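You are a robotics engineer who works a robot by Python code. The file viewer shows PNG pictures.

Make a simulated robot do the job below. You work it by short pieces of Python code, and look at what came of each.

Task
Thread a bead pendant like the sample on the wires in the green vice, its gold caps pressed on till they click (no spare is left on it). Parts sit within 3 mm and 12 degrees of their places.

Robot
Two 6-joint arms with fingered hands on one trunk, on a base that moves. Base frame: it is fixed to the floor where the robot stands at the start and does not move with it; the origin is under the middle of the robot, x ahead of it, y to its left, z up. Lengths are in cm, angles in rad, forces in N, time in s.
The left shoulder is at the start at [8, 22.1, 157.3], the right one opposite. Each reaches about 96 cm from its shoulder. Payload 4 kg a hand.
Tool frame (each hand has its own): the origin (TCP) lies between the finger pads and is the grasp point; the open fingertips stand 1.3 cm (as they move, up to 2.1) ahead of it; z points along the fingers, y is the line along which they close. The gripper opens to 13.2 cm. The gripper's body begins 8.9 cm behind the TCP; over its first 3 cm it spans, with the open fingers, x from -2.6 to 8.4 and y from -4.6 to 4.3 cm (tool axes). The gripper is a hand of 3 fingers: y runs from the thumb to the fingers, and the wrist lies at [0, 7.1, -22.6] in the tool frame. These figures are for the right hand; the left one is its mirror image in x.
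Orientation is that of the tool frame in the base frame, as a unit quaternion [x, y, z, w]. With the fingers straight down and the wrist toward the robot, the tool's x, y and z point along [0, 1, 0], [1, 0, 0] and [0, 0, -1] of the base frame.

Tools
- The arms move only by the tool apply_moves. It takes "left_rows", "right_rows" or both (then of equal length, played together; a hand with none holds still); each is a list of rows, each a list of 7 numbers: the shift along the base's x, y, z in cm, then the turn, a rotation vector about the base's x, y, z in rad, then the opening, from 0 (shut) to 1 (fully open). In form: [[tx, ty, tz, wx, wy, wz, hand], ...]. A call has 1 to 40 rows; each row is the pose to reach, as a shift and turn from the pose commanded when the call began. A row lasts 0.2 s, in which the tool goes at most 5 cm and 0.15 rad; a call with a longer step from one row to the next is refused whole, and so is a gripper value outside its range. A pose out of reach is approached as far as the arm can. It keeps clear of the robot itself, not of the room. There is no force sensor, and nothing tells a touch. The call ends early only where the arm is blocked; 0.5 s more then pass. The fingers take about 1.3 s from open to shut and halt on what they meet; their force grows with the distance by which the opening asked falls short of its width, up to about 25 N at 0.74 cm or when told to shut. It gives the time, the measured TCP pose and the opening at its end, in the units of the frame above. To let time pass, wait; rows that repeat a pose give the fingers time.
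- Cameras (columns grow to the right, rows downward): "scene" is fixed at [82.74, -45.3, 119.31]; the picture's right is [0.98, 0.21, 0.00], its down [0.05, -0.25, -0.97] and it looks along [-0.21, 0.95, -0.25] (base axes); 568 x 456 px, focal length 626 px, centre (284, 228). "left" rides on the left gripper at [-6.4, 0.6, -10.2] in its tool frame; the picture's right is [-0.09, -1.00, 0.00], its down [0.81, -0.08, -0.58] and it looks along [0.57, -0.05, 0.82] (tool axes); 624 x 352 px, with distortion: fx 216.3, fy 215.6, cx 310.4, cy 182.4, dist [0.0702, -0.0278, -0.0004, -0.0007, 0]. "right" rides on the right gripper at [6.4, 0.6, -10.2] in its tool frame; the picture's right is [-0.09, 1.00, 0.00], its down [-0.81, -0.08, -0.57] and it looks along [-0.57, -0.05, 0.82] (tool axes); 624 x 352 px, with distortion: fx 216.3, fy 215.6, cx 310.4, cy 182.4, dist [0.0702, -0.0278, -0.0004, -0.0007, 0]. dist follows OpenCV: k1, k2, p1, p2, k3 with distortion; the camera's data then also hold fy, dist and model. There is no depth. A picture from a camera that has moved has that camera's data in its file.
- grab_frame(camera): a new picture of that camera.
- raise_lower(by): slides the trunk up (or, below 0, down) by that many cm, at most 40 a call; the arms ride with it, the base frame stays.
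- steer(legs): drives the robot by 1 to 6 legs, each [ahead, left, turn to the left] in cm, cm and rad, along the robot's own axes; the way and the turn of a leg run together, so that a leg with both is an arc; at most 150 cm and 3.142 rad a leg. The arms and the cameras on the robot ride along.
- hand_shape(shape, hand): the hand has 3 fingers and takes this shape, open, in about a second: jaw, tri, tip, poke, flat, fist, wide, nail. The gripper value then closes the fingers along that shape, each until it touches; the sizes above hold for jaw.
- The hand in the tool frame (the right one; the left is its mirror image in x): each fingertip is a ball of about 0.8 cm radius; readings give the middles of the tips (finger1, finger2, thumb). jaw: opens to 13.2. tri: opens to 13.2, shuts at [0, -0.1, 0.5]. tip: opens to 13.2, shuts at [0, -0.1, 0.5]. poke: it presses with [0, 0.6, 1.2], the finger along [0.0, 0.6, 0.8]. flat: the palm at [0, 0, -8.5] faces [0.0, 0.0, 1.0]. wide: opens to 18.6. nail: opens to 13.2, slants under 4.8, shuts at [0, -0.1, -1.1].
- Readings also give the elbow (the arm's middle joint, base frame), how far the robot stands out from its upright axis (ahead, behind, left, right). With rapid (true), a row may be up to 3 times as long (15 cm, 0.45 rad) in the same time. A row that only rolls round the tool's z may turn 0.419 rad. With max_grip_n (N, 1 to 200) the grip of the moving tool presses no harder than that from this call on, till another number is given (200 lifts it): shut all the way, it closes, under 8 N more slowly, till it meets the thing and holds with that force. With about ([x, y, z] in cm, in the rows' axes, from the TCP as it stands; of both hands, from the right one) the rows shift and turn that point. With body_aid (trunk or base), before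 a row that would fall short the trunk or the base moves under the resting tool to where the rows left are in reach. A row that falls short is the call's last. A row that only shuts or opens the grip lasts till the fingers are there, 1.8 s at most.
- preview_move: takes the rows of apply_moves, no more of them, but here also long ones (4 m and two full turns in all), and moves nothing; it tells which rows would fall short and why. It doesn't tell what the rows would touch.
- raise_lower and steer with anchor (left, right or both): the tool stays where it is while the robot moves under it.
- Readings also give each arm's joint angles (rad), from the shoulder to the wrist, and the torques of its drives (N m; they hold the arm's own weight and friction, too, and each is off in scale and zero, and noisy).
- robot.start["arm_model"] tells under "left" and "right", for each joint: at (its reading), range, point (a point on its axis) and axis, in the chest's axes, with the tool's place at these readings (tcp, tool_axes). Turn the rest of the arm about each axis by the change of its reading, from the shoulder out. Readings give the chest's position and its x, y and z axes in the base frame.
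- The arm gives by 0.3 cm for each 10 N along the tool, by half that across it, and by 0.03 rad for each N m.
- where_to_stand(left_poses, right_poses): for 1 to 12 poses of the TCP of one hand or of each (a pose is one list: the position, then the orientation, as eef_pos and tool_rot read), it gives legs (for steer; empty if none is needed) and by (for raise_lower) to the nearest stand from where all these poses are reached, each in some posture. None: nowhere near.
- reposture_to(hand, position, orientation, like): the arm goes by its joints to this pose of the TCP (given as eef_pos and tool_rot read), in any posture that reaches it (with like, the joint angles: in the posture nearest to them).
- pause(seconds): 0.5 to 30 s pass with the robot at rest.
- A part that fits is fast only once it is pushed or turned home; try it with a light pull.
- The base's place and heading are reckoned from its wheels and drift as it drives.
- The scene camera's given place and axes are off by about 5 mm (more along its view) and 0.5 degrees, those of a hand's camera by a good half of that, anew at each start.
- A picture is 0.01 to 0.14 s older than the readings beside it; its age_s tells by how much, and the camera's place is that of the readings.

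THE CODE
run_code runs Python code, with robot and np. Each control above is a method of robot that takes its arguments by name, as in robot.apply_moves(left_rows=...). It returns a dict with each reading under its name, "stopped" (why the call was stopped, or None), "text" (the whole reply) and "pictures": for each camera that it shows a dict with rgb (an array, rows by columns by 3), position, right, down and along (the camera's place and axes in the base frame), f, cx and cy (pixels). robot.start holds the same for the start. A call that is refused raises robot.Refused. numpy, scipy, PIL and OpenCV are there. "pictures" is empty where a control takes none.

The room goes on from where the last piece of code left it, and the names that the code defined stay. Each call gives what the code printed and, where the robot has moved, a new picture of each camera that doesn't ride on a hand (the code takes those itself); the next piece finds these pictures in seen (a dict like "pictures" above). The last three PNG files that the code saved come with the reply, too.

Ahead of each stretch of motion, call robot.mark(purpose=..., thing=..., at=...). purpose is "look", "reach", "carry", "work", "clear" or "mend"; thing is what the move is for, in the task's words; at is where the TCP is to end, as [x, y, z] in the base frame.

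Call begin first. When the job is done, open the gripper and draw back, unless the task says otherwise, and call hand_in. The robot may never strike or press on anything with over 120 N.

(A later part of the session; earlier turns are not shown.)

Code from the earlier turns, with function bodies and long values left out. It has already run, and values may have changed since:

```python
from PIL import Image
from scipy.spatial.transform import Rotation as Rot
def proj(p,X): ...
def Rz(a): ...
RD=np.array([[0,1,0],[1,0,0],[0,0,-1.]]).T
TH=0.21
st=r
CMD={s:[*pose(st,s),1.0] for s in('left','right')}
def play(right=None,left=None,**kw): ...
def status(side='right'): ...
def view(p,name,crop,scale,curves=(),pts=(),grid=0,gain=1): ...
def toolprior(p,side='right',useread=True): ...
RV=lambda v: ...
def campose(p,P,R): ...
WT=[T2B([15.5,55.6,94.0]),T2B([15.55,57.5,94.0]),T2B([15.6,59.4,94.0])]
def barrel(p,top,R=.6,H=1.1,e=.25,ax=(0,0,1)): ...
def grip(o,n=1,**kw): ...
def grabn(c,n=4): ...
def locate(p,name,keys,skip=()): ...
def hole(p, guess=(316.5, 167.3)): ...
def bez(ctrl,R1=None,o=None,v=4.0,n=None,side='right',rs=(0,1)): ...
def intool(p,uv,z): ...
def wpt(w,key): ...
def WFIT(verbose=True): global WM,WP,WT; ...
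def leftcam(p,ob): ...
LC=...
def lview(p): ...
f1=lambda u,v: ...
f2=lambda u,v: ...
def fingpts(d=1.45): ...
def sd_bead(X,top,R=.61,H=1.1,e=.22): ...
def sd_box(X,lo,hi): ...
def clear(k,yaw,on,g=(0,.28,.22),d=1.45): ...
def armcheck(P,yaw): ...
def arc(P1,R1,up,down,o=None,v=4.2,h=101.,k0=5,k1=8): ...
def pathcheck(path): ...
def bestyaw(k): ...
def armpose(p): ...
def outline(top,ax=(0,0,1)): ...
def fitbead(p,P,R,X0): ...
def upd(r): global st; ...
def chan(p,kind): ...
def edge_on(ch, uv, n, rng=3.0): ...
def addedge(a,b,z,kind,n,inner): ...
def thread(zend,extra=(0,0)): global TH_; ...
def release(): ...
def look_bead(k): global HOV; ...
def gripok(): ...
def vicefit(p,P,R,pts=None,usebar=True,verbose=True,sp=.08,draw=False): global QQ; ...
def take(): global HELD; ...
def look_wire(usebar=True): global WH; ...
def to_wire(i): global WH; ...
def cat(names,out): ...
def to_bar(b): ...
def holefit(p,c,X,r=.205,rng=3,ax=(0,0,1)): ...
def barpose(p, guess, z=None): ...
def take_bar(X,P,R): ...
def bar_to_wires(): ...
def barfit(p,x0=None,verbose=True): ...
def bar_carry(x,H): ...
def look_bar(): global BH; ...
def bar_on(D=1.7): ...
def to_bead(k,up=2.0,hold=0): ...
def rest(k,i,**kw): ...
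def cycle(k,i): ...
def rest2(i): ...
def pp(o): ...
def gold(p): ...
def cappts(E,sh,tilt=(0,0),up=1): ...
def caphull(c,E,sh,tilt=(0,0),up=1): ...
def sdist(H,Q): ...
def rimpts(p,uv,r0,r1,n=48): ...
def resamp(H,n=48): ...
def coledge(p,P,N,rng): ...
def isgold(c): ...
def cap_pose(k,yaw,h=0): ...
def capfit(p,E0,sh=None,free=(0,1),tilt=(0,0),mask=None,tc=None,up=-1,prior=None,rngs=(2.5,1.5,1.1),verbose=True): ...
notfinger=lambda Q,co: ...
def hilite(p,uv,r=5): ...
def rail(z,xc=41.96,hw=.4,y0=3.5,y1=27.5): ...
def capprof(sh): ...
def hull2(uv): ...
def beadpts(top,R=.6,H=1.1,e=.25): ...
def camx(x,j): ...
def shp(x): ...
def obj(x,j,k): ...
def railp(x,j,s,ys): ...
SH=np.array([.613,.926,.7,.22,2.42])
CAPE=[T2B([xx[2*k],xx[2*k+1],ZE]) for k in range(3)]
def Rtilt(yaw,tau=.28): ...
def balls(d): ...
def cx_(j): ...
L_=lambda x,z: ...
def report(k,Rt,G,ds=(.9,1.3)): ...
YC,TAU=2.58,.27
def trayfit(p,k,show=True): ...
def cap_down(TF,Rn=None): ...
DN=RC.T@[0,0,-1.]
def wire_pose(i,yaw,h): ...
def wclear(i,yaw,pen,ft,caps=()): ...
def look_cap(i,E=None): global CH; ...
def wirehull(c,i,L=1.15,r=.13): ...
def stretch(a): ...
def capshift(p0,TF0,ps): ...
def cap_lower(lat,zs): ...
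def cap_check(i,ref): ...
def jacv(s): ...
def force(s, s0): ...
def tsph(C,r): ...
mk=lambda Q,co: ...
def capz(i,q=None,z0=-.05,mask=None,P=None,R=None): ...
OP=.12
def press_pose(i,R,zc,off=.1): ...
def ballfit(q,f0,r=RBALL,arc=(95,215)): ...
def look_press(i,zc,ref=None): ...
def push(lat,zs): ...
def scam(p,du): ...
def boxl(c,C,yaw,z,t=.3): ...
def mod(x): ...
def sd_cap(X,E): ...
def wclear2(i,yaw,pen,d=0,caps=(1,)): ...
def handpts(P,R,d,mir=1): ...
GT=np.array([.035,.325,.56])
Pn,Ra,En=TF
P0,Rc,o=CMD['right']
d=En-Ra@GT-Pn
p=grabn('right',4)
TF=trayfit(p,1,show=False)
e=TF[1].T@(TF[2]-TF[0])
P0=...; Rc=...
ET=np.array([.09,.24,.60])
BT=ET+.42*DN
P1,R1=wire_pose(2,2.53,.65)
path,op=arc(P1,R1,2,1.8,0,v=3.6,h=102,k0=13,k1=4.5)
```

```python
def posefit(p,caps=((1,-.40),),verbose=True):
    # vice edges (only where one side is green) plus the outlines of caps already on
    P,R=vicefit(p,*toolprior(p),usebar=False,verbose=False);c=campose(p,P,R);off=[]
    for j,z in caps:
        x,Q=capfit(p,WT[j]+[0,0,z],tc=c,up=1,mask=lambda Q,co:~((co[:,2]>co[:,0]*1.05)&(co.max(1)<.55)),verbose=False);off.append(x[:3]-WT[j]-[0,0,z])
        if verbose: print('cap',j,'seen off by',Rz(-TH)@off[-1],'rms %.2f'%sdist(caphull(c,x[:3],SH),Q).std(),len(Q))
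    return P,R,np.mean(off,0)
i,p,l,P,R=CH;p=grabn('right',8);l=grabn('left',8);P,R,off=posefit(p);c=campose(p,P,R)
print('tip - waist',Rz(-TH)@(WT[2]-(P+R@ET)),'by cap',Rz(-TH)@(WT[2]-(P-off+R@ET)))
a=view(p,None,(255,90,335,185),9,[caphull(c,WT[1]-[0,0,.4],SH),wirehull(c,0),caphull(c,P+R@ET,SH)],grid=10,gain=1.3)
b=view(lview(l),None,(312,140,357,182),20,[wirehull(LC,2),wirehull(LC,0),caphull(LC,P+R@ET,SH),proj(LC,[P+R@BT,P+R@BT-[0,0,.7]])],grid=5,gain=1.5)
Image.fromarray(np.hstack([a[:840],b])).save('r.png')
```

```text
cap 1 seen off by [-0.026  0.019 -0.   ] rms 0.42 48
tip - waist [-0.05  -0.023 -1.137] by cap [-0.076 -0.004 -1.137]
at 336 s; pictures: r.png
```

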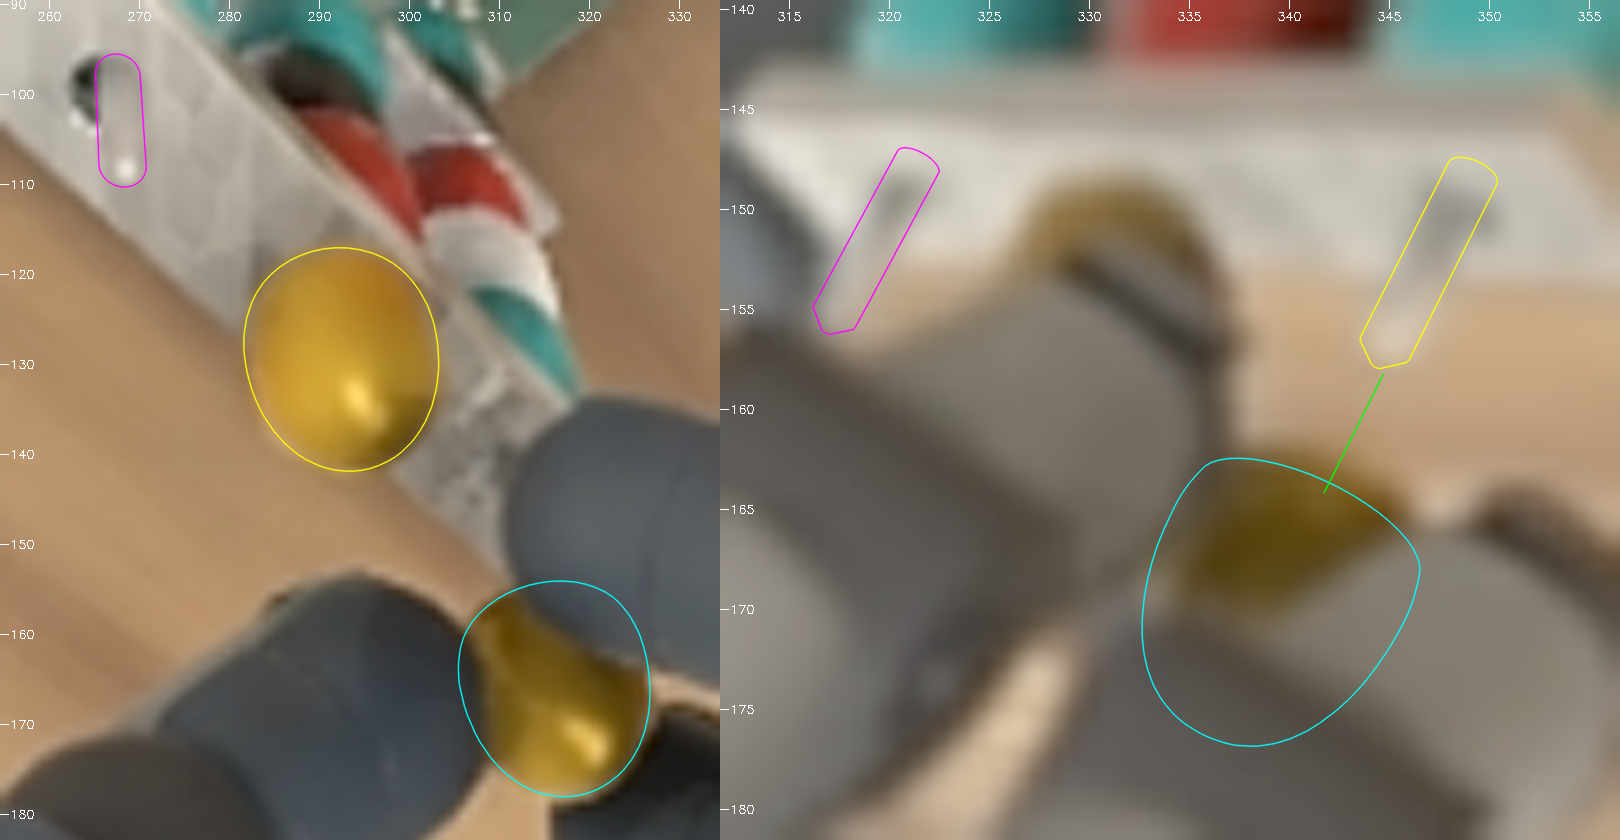

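```python
REF=p;cap_lower((-.06,0),(.12,.35,.52))
p=grabn('right',4);P,R,off=posefit(p);m=Rz(-TH)@(WT[2]-(P-off*.5+R@ET));print('miss',m,'P-cmd',P-CMD['right'][0])
if np.hypot(*m[:2])<.13:
    D=-m[2]-.13;cap_lower(m[:2],(D*.3,D*.7,D))
    K1=cap_check(2,REF);print(force(st,REF['st'])[0])
```

```text
cap 1 seen off by [-0.003  0.023 -0.   ] rms 0.48 48
miss [-0.015 -0.058 -0.57 ] P-cmd [0.07  0.166 0.   ]
hilite [319.864 171.903] [319.87  171.913] tip - waist [ 0.008  0.056 -0.138] P-cmd [0.078 0.099 0.008] [[1.23, 0.85, 0.46], [-1.19, 0.93, 0.65], [0.07, -1.01, 0.36]] tq [-1.01, 22.6, 0.28, 7.11, -0.46, 0.36, 0.04] [-0.66, 23.56, 0.46, 7.08, -0.41, 0.33, 0.04]
[ 0.142  0.049 -0.436]
at 338 s; pictures: scene, r.png
```

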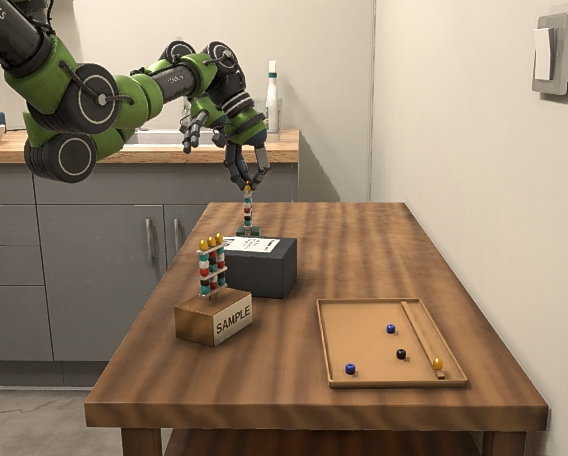

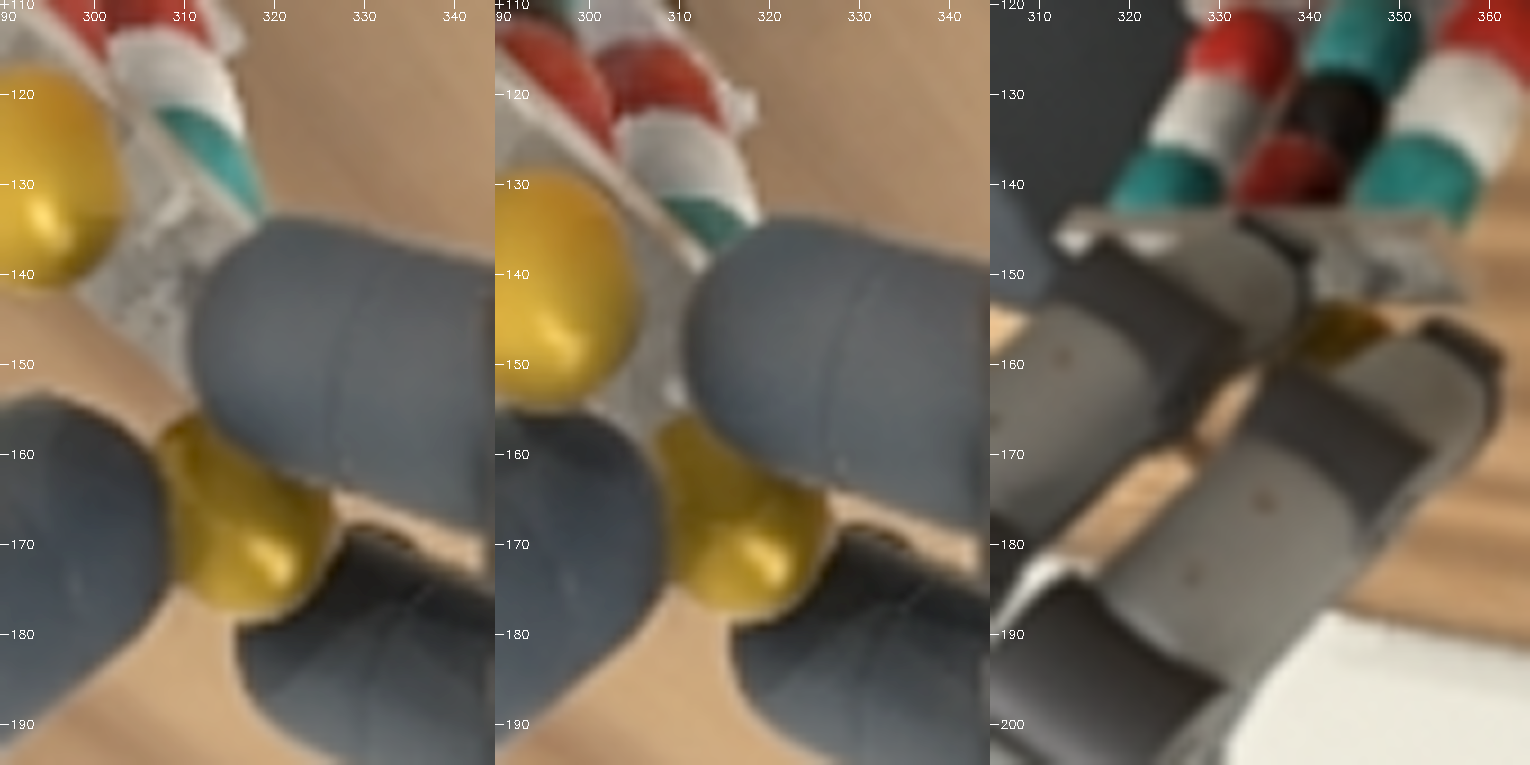

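```python
P0,Rc,_=CMD['right'];Pd=P0+Rz(TH)@[0,.03,-.12]
play(right=([(Pd,Rc),(Pd,Rc)],[0,.05]))
q=grabn('right',4);P,R,off=posefit(q);_,c,H_,Q,z=capz(2,q,-.2,P=P,R=R);print(Rz(-TH)@(WT[2]-(P+R@ET)),st['right_fingertips'])
Image.fromarray(np.hstack([view(q,None,(280,120,345,195),10,[H_],grid=10,gain=1.4),view(lview(grabn('left',3)),None,(305,120,370,195),10,[caphull(LC,WT[2]+[0,0,z],SH)],grid=10)])).save('r.png')
```

```text
cap 1 seen off by [ 0.018  0.034 -0.   ] rms 0.50 48
t 339.1 waist above tip -0.301 rms 0.72 34
[0.087 0.02  0.015] [[1.22, 1.08, 0.47], [-1.21, 1.15, 0.56], [0.03, -1.17, 0.43]]
at 339 s; pictures: scene, r.png
```

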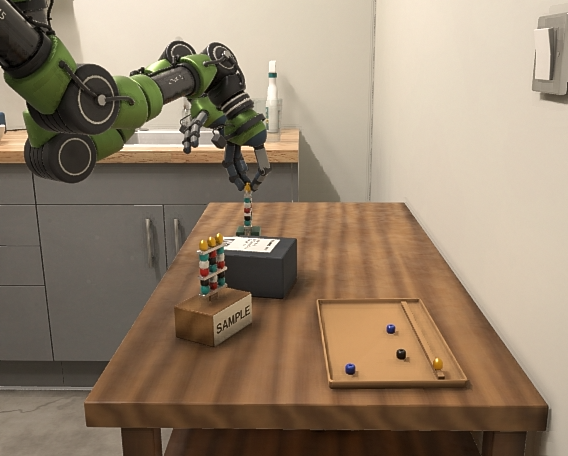

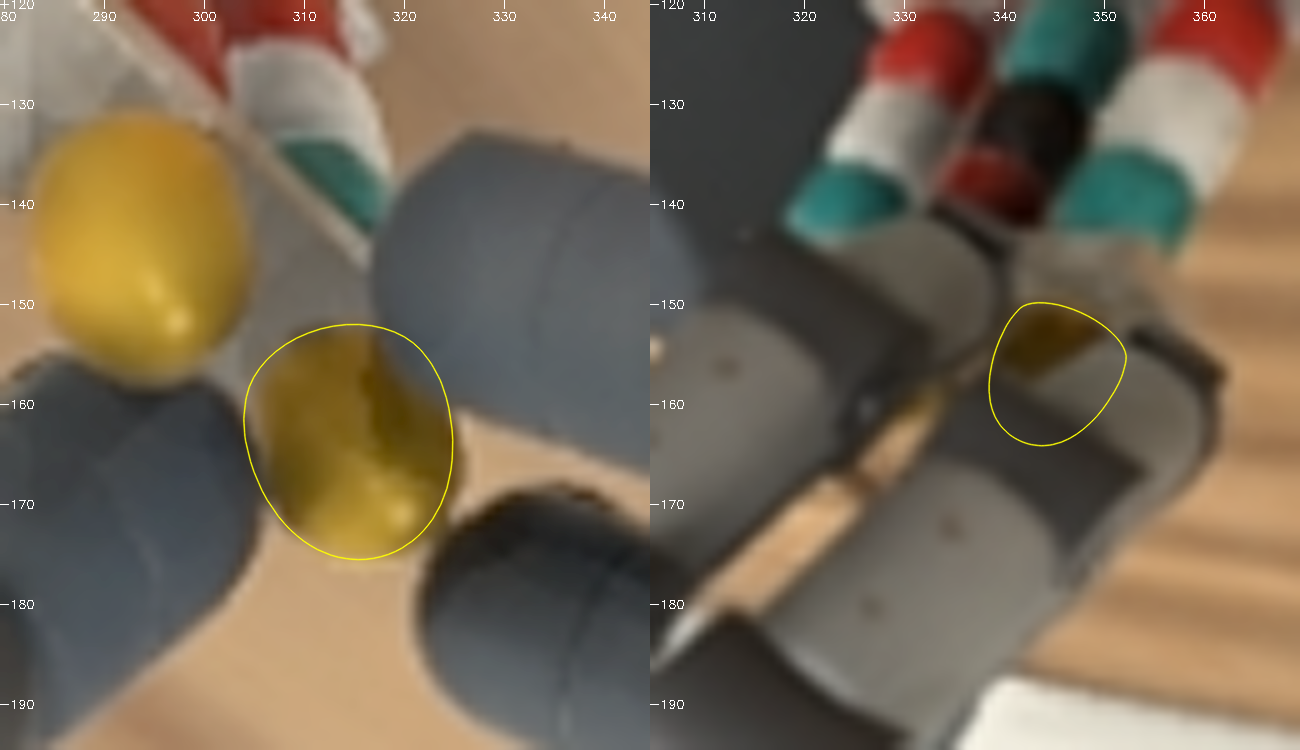

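```python
FBt=np.array([1.16,1.59,.5])
P0,Rc,_=CMD['right'];bias=P-P0;P1=press_pose(2,Rc,-.27,.1)+[0,0,.45]-bias;d=P1-P0;print(d,bias)
robot.mark(purpose='work',thing='gold cap',at=list(map(float,P1-[0,0,1.3])))
path=[(P0+np.r_[d[:2]*s,z],Rc) for s,z in((0,.2),(0,.9),(.05,1.7),(.4,d[2]+.2),(.85,d[2]+.15),(1,d[2]))]
play(right=(path,[.09,OP,OP,OP,OP,OP]),max_grip_n=200);status()
PR0=PR=look_press(2,-.27)
```

```text
[1.645 0.547 1.862] [-0.001  0.089 -0.025]
right t 340.9 T [17.616 59.045 96.55 ] err [0.19  0.098 0.087] rot [-0.003 -0.004 -0.005] gap 1.37 [[1.16, 1.53, 0.5], [-1.22, 1.62, 0.46], [0.03, -1.76, 0.49]] q [-1.019, 0.761, 0.0, 1.052, -0.583, -1.616, -1.511] chest [11.15, 33.07, 139.4]
t 340.9 waist above tip -0.296 rms 0.62 42
ball in tool [1.164 1.579 0.5  ] [1.16, 1.53, 0.5] ball - tip (table) [-0.006  0.017  1.96 ] P-cmd [0.073 0.065 0.067] F None
at 341 s; pictures: scene, r.png
```

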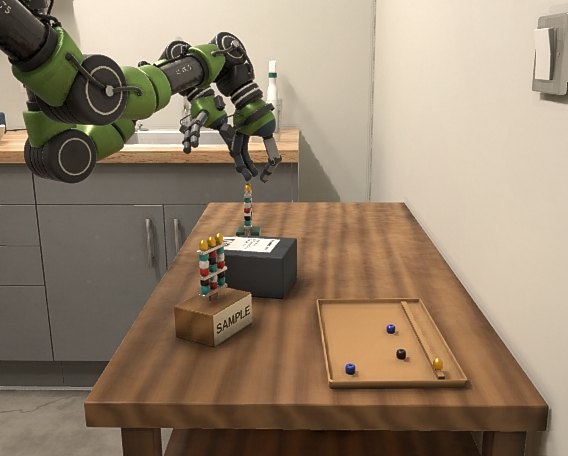

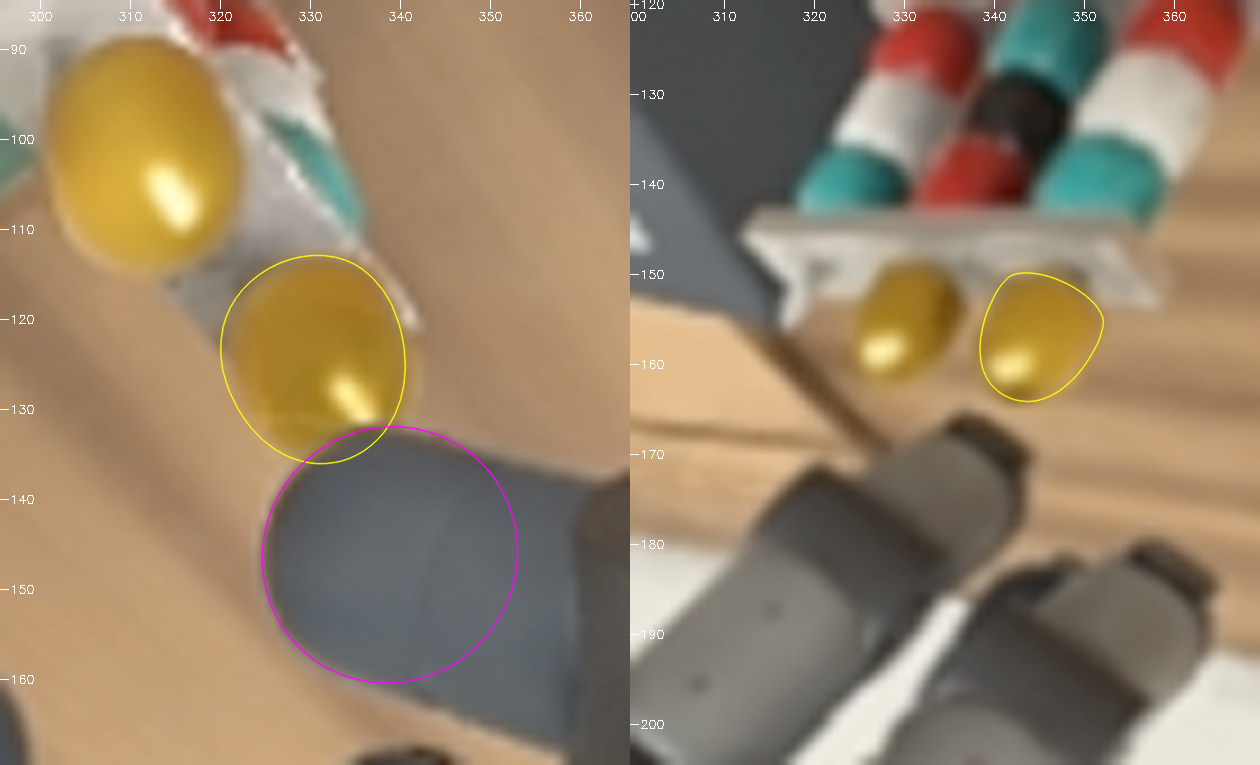

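```python
push((-.12,.07),(.15,.42,.7,1.0,1.3,1.55,1.7))
PR=look_press(2,-.42,PR0[0]);print(st['right_joint torques'])
```

```text
t 342.7 waist above tip -0.296 rms 0.48 32
ball in tool [1.138 1.866 0.5  ] [1.16, 1.77, 0.69] ball - tip (table) [-0.502  0.403  0.541] P-cmd [-0.107  0.162  0.298] F [-2.807  0.976  5.622]
[0.31, 19.84, 0.41, 4.98, -1.02, 0.14, -0.09]
at 343 s; pictures: scene, r.png
```

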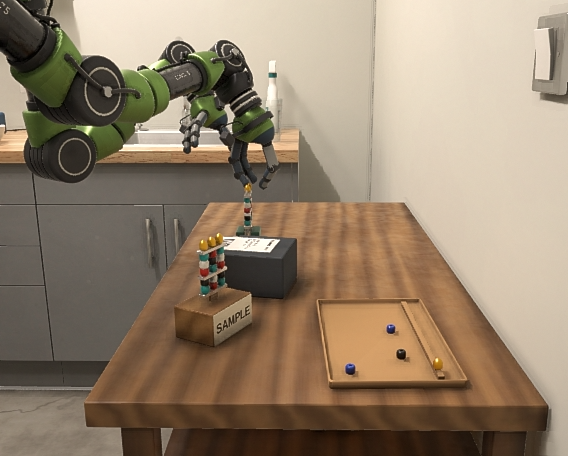

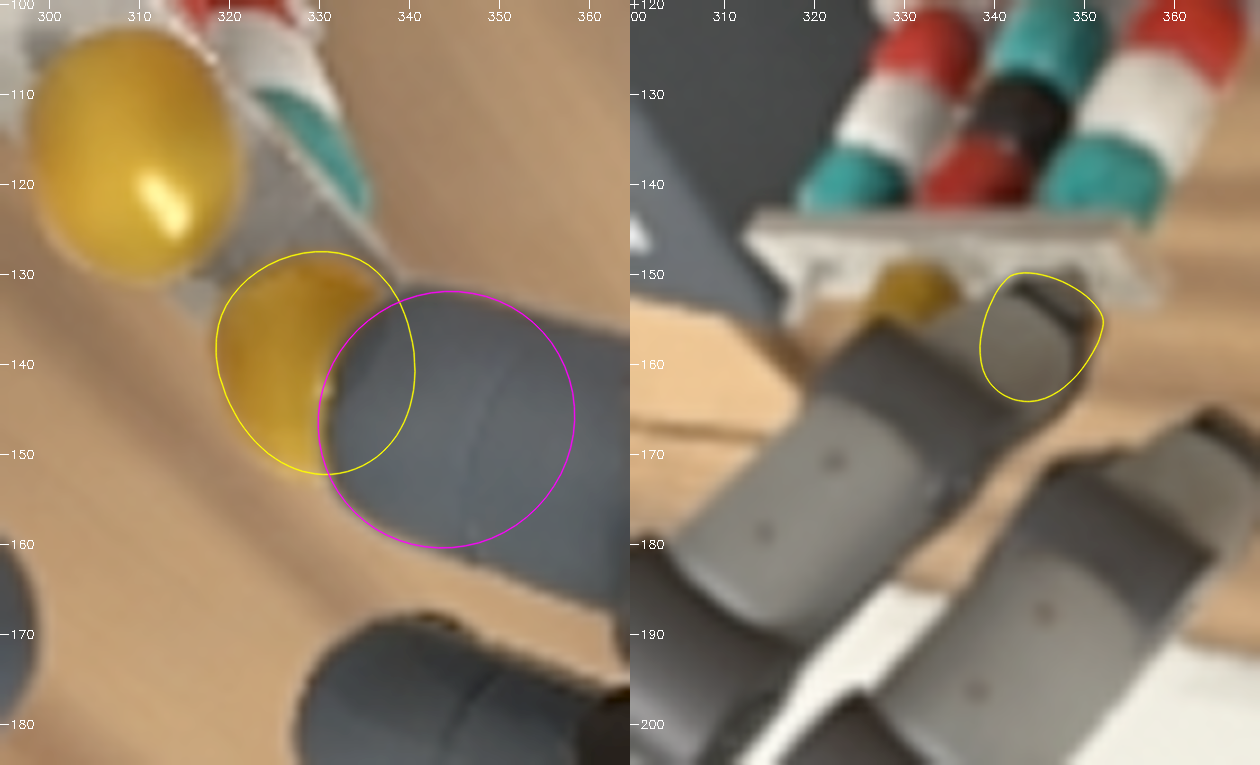

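```python
P0,Rc,o=CMD['right'];dl=Rz(TH)@[.13,-.1,0]
robot.mark(purpose='mend',thing='gold cap',at=list(map(float,P0+dl+[0,0,.3])))
play(right=([(P0+dl*s+[0,0,z],Rc) for s,z in((0,.5),(0,1.2),(.6,1.65),(1,1.6),(1,1.4))],[o]*5))
PR=look_press(2,-.29,PR0[0]);q,P,R=PR[:3];c=campose(q,P,R)
for j,z in((1,-.4),(2,-.29)):
    x,Q=capfit(q,WT[j]+[0,0,z],tc=c,up=1,mask=lambda Q,co:co[:,0]>co[:,2]*1.02,verbose=False);print(j,Rz(-TH)@(x[:3]-WT[j]))
view(grabn('scene',12),'s.png',(233,170,263,210),20,grid=5,gain=1.3);
```

```text
t 344.0 waist above tip -0.258 rms 0.78 38
ball in tool [1.16  1.539 0.5  ] [1.2, 1.54, 0.51] ball - tip (table) [-0.037  0.033  1.656] P-cmd [-0.014  0.11   0.066] F [-0.378 -0.666  0.798]
1 [-0.016  0.034 -0.4  ]
2 [-0.045  0.048 -0.29 ]
at 344 s; pictures: scene, r.png, s.png
```

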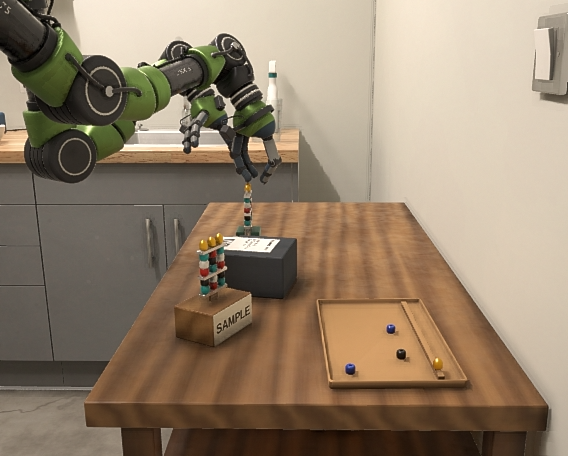

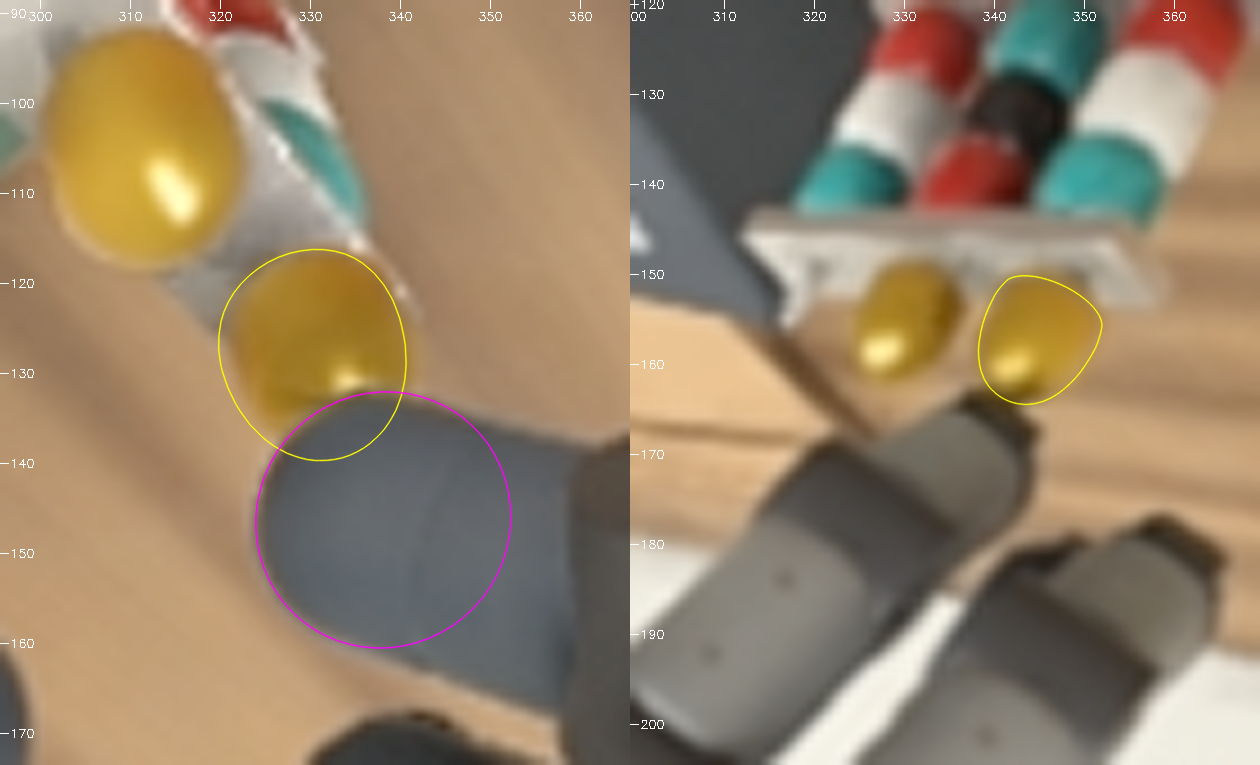

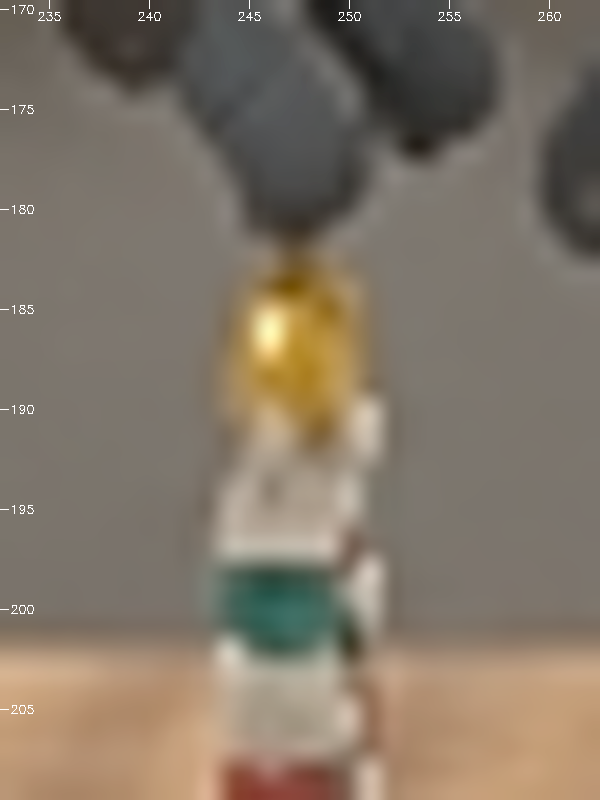

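```python
robot.mark(purpose='work',thing='gold cap',at=list(map(float,CMD['right'][0]-[0,0,1.2])))
push((.06,-.04),(.15,.32,.5))
PR=look_press(2,-.3,PR0[0]);print(st['right_joint torques'])
```

```text
t 345.0 waist above tip -0.373 rms 0.36 35
ball in tool [1.099 1.463 0.5  ] [1.26, 1.51, 0.45] ball - tip (table) [ 0.103 -0.012  1.44 ] P-cmd [-0.028  0.093  0.342] F [-1.205 -1.433  7.707]
[-0.9, 18.86, 0.35, 4.44, -0.23, 0.23, -0.01]
at 345 s; pictures: scene, r.png
```

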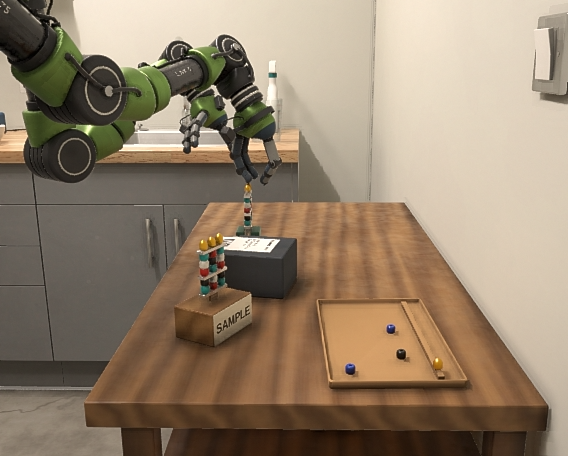

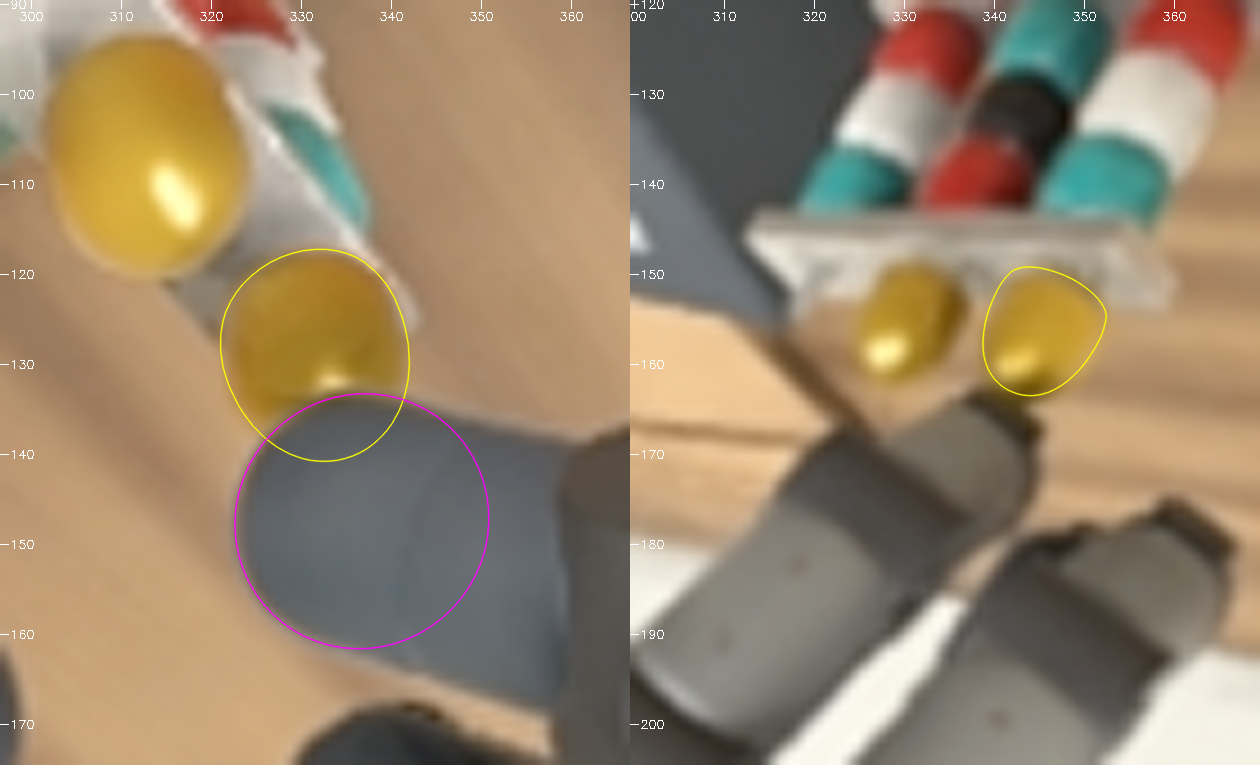

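```python
push((-.06,.03),(.2,.38,.5))
PR=look_press(2,-.42,PR0[0]);print(st['right_joint torques'])
```

```text
t 346.3 waist above tip -0.455 rms 0.35 34
ball in tool [1.131 1.558 0.5  ] [1.2, 1.54, 0.4] ball - tip (table) [-0.004  0.022  1.336] P-cmd [0.027 0.084 0.727] F [-3.095 -2.607 13.446]
[-0.24, 16.52, 0.43, 2.35, -0.2, 0.35, 0.05]
at 347 s; pictures: scene, r.png
```

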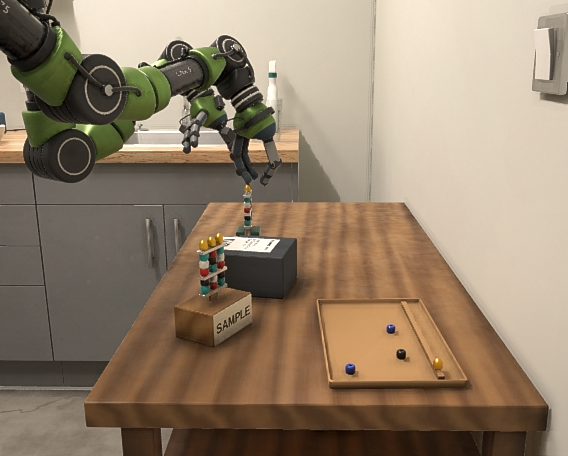

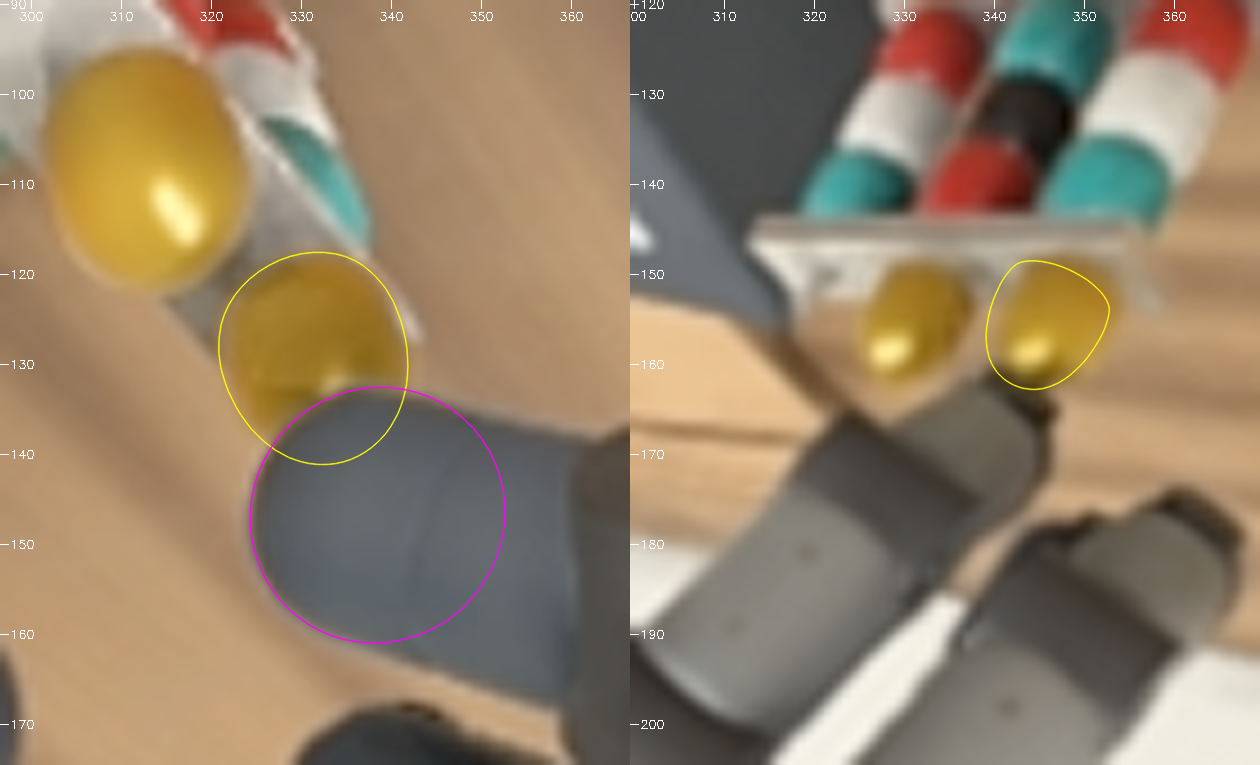

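```python
push((0,0),(.2,.4));PR=look_press(2,-.44,PR0[0])
def check_pose(i,yaw,bias):
    R=Rz(TH+yaw)@RD;return WT[i]+[0,0,-.41]-R@[.03,.32,.67]-bias,R
def to_check(i,yaw,bias):
    P0,Rc,o=CMD['right'];P1,R1=check_pose(i,yaw,bias);d=P1-P0;w=Rot.from_matrix(R1@Rc.T).as_rotvec();top=WT[i][2]+.52+1.5+.3-P0[2]
    seq=[(0,.6),(0,1.3),(.1,top-.1),(.5,top+.1),(.9,top-.1),(1,top-.7),(1,d[2]+.6),(1,d[2]+.15),(1,d[2])]
    print(d,top);play(right=([(P0+np.r_[d[:2]*s,z],RV(w*s)@Rc) for s,z in seq],[o]*3+[.09]*6))
    q=grabn('right',4);P,R=vicefit(q,*toolprior(q),usebar=False,verbose=False);_,c,H_,Q,z=capz(i,q,-.42,P=P,R=R);e=R.T@(WT[i]+[0,0,z]-P);print('cap in tool',e,'P-cmd',P-CMD['right'][0]);return q,P,R,e,H_
if PR[4]<-.38 and PR[3][1]<1.75:
    q,P,R,e,H_=to_check(2,2.53,np.array([.04,.09,.03]))
    a=np.array(Image.open('r.png'));b=view(q,None,(280,125,350,210),9,[H_],grid=10,gain=1.3);Image.fromarray(np.hstack([a[:765,:630],b[:765]])).save('r.png')
```

```text
t 350.4 waist above tip -0.458 rms 0.46 34
ball in tool [1.09  1.582 0.5  ] [1.2, 1.54, 0.4] ball - tip (table) [-0.002  0.081  1.27 ] P-cmd [0.022 0.097 1.048] F [-2.613 -3.566 18.644]
[-1.595 -0.406 -0.509] 1.5810385446630733
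t 354.3 waist above tip -0.391 rms 0.55 44
cap in tool [0.023 0.292 0.539] P-cmd [ 0.01   0.095 -0.081]
at 354 s; pictures: scene, r.png
```

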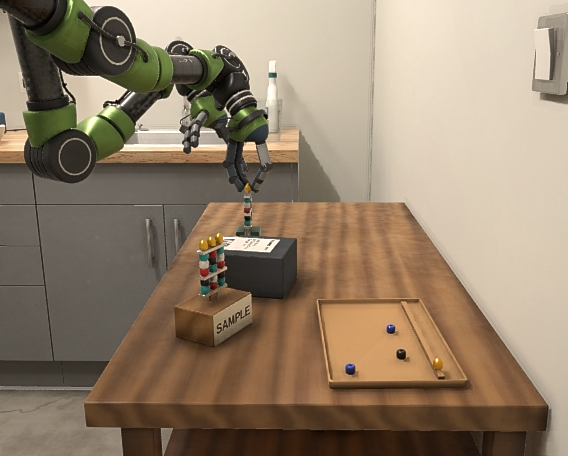

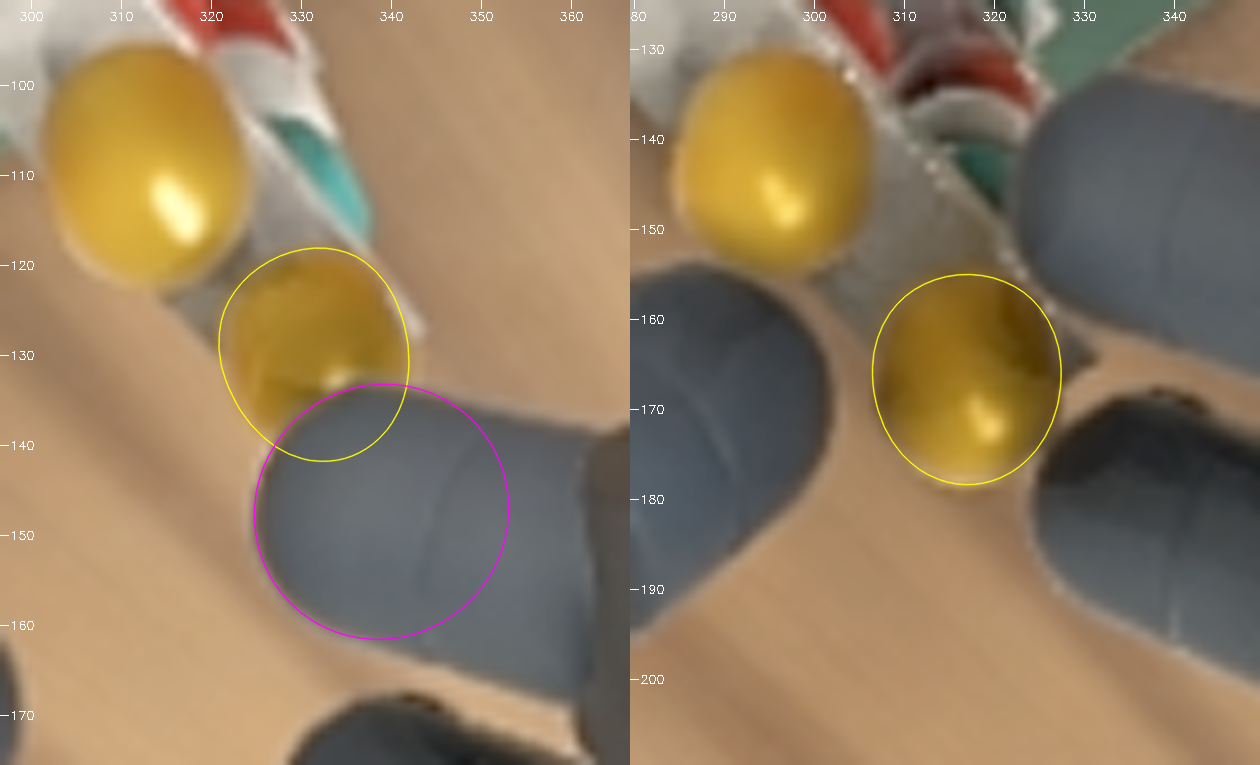

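```python
status();print(st['right_elbow'],st['left_eef_pos'])
def pull_check(i):
    P0,Rc,o=CMD['right']
    play(right=([(P0+[0,0,.06],Rc)]*2,[o,0]),max_grip_n=1.8);g0=grabn('right',3);l0=grabn('left',3);P0=CMD['right'][0]
    play(right=([(P0+[0,0,z],Rc) for z in(.18,.36)],[0]*2));g1=grabn('right',3);l1=grabn('left',3);ims=[]
    for g in(g0,g1):
        P,R=vicefit(g,*toolprior(g),usebar=False,verbose=False);_,c,H_,Q,z=capz(i,g,-.4,P=P,R=R,mask=lambda Q,co:co[:,0]>co[:,2]*1.0);print('TCP z %.2f'%P[2],force(g['st'],g0['st'])[0],g['st']['right_fingertips'],hilite(g,(319,171),5))
        ims.append(view(g,None,(280,125,345,200),7,[caphull(c,WT[i]-[0,0,.4],SH)],grid=10,gain=1.3))
    Image.fromarray(np.vstack([np.hstack(ims),np.hstack([view(l,None,(305,125,370,185),7,grid=10) for l in(l0,l1)])])).save('r.png')
pull_check(2)
```

```text
right t 354.3 T [15.841 59.065 94.28 ] err [0.027 0.19  0.026] rot [-0.003 -0.002 -0.002] gap 1.07 [[1.2, 1.45, 0.48], [-1.21, 1.44, 0.52], [-0.03, -1.45, 0.37]] q [-1.08, 0.984, 0.0, 0.555, -0.698, -1.623, -1.459] chest [11.15, 33.19, 139.41]
[32.6, 44.66, 121.72] [41.35, 78.5, 99.35]
t 356.3 waist above tip -0.346 rms 0.60 23
TCP z 94.23 [0. 0. 0.] [[1.19, 0.9, 0.46], [-1.24, 1.01, 0.57], [-0.02, -0.84, 0.55]] [320.177 170.801]
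t 357.1 waist above tip -0.351 rms 0.60 23
TCP z 94.64 [ 0.083 -0.71   0.725] [[1.14, 0.82, 0.42], [-1.24, 1.01, 0.57], [-0.05, -1.0, 0.52]] [317.823 171.726]
at 357 s; pictures: scene, r.png
```

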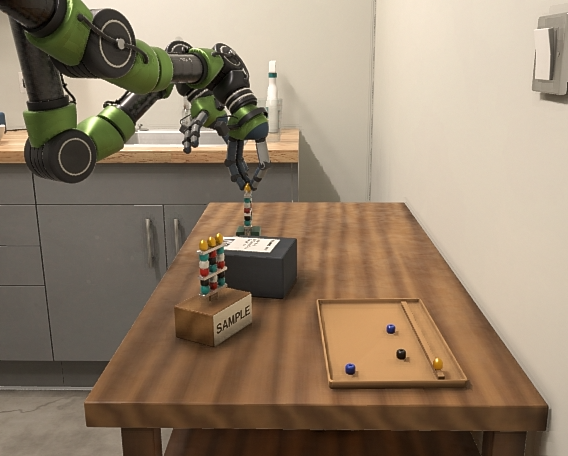

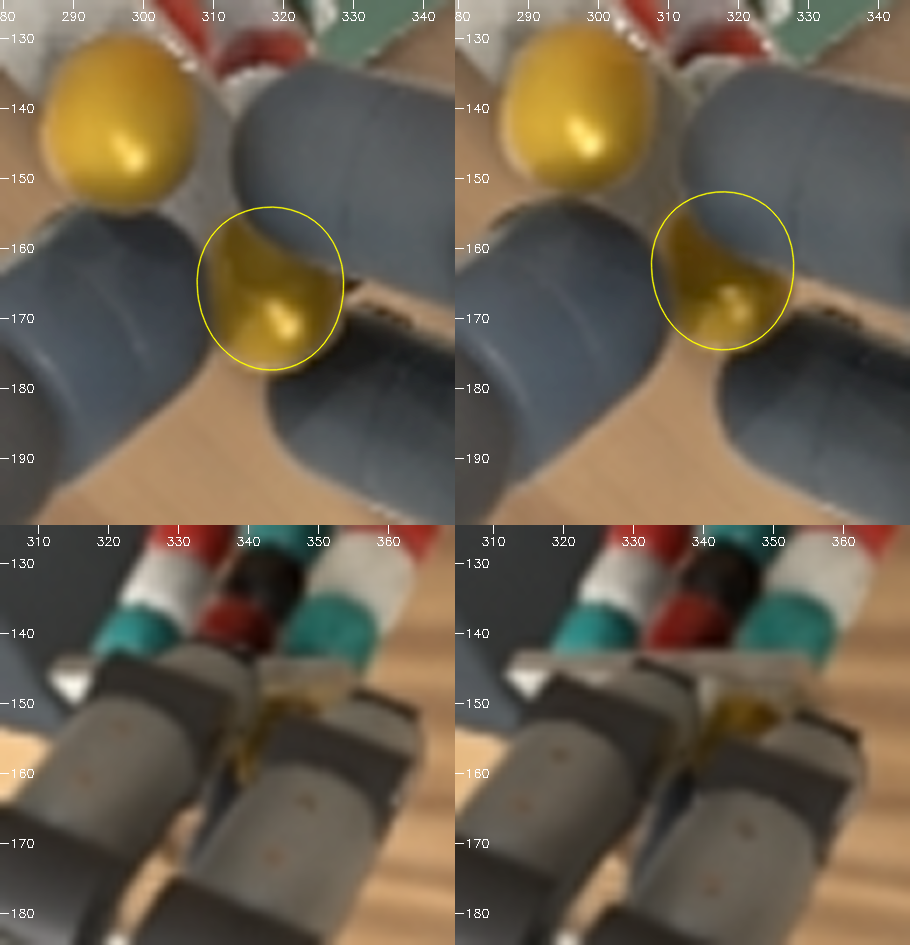

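```python
P0,Rc,_=CMD['right'];robot.mark(purpose='clear',thing='gold cap',at=list(map(float,P0+[0,0,2.2])))
grip(.09)
GT=np.array([.03,.31,.56]);LEFTC=[2];RC=Rtilt(2.6,TAU);P1=CAPE[2]-RC@GT-np.array([.06,.06,-.06])+[0,0,1.9]
path,op=arc(P1,RC,2.2,1.5,.09,k0=4,k1=12);print(len(op),pathcheck(path))
robot.mark(purpose='reach',thing='gold cap',at=list(map(float,P1-[0,0,1.9])))
play(right=(path,op));status()
BC=np.array([.05,.04,-.07])
p=grabn('right',4);TF=trayfit(p,2);HC4=(p,*TF)
view(grabn('left',3),'s.png',(295,80,390,180),8);
```

```text
25 joint margin 0.22, forearm-sample 15.6, box 8.5
right t 364.3 T [42.204  4.971 84.19 ] err [-0.006 -0.002  0.041] rot [-0.003  0.    -0.004] gap 1.27 [[1.22, 1.37, 0.52], [-1.18, 1.43, 0.59], [-0.03, -1.48, 0.41]] q [0.016, 0.581, 0.0, 1.011, -0.129, -0.998, -2.494] chest [11.28, 32.96, 139.37]
fit [-0.033  0.118  0.046  0.001  0.001 -0.001 -0.025 -0.001] sd [0.022 0.062 0.061] [(2, 30, np.float64(-0.08)), ('b', 17, np.float64(0.31))] 
P-cmd [0.022 0.132 0.018] cap in tool [0.544 0.014 2.447] to go [ 0.012 -0.073 -1.977]
at 364 s; pictures: scene, r.png, s.png
```

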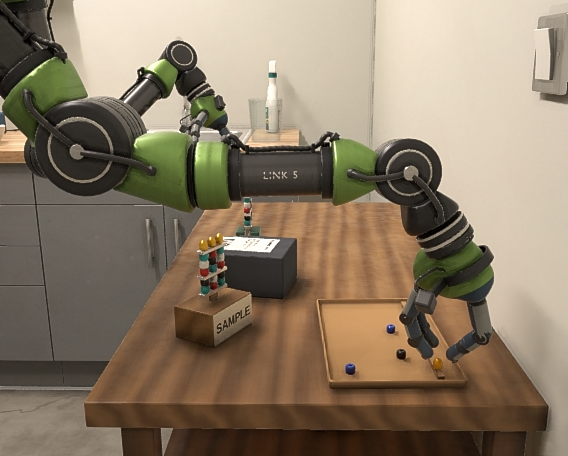

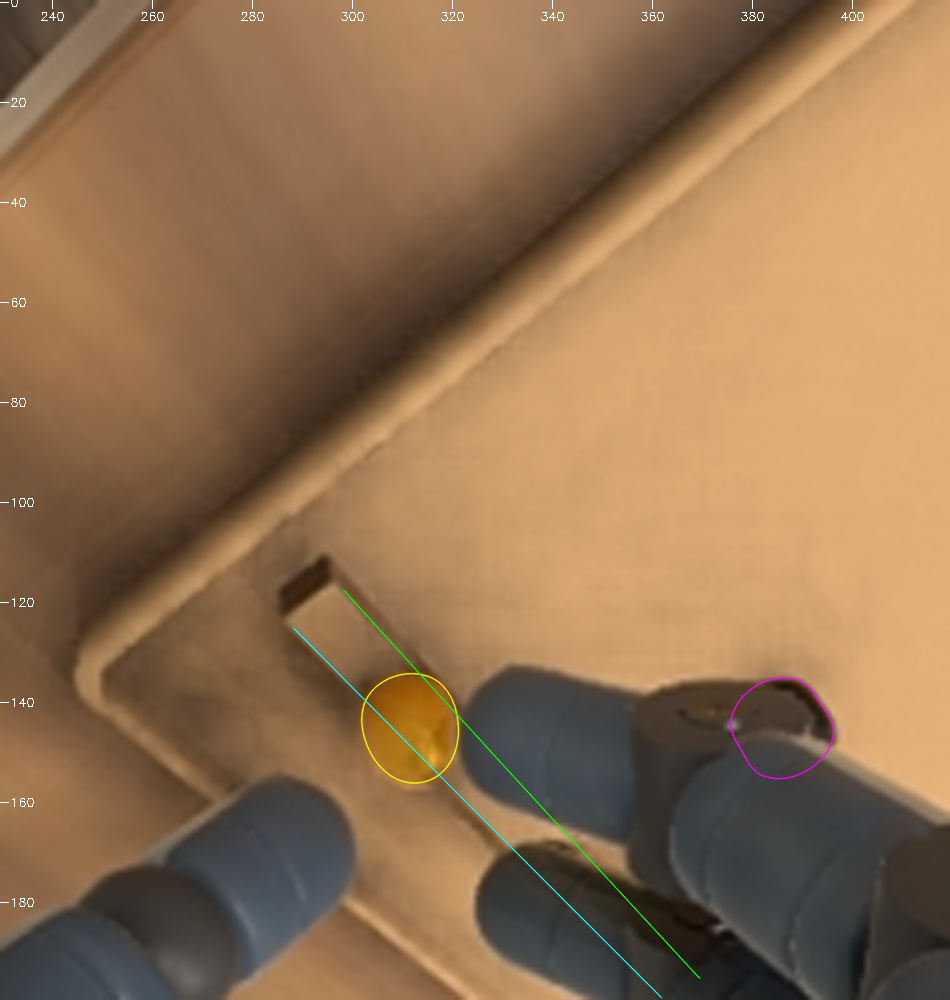

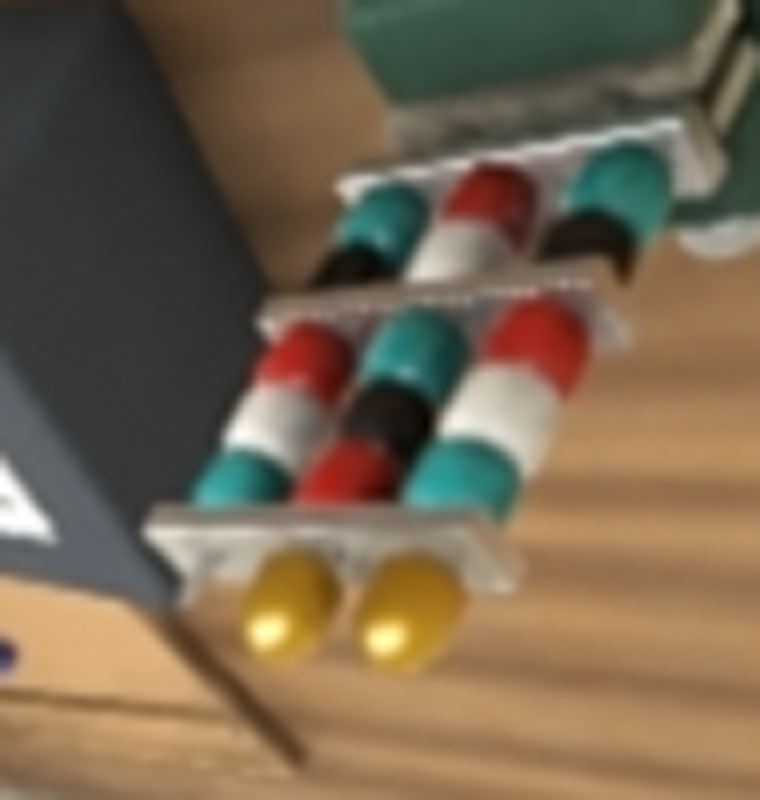

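```python
P0,Rc,o=CMD['right'];d=np.array([.045,-.09,-1.93])
play(right=([(P0+d*[1,1,s],Rc) for s in(.12,.45,.82,1)],[o]*4));status()
p=grabn('right',4);TF=trayfit(p,2);HD4=(p,*TF);print(st['right_joint torques'],hilite(p,(321,173),4))
```

```text
right t 365.5 T [42.352  5.042 82.27 ] err [0.079 0.188 0.051] rot [-0.003  0.    -0.004] gap 1.27 [[1.22, 1.37, 0.52], [-1.18, 1.43, 0.59], [-0.03, -1.48, 0.41]] q [0.016, 0.593, 0.0, 0.935, -0.134, -0.935, -2.485] chest [11.29, 32.96, 139.37]
fit [ 0.023  0.055  0.045 -0.001 -0.     0.001 -0.049 -0.14 ] sd [0.031 0.071 0.054] [(2, 28, np.float64(0.01)), ('b', 12, np.float64(-0.03))] 
P-cmd [0.065 0.124 0.025] cap in tool [0.178 0.362 0.589] to go [-0.1   -0.112 -0.055]
[-1.04, 21.39, 0.44, 7.14, -0.16, 0.58, 0.05] [321.928 170.548]
at 365 s; pictures: scene, r.png
```

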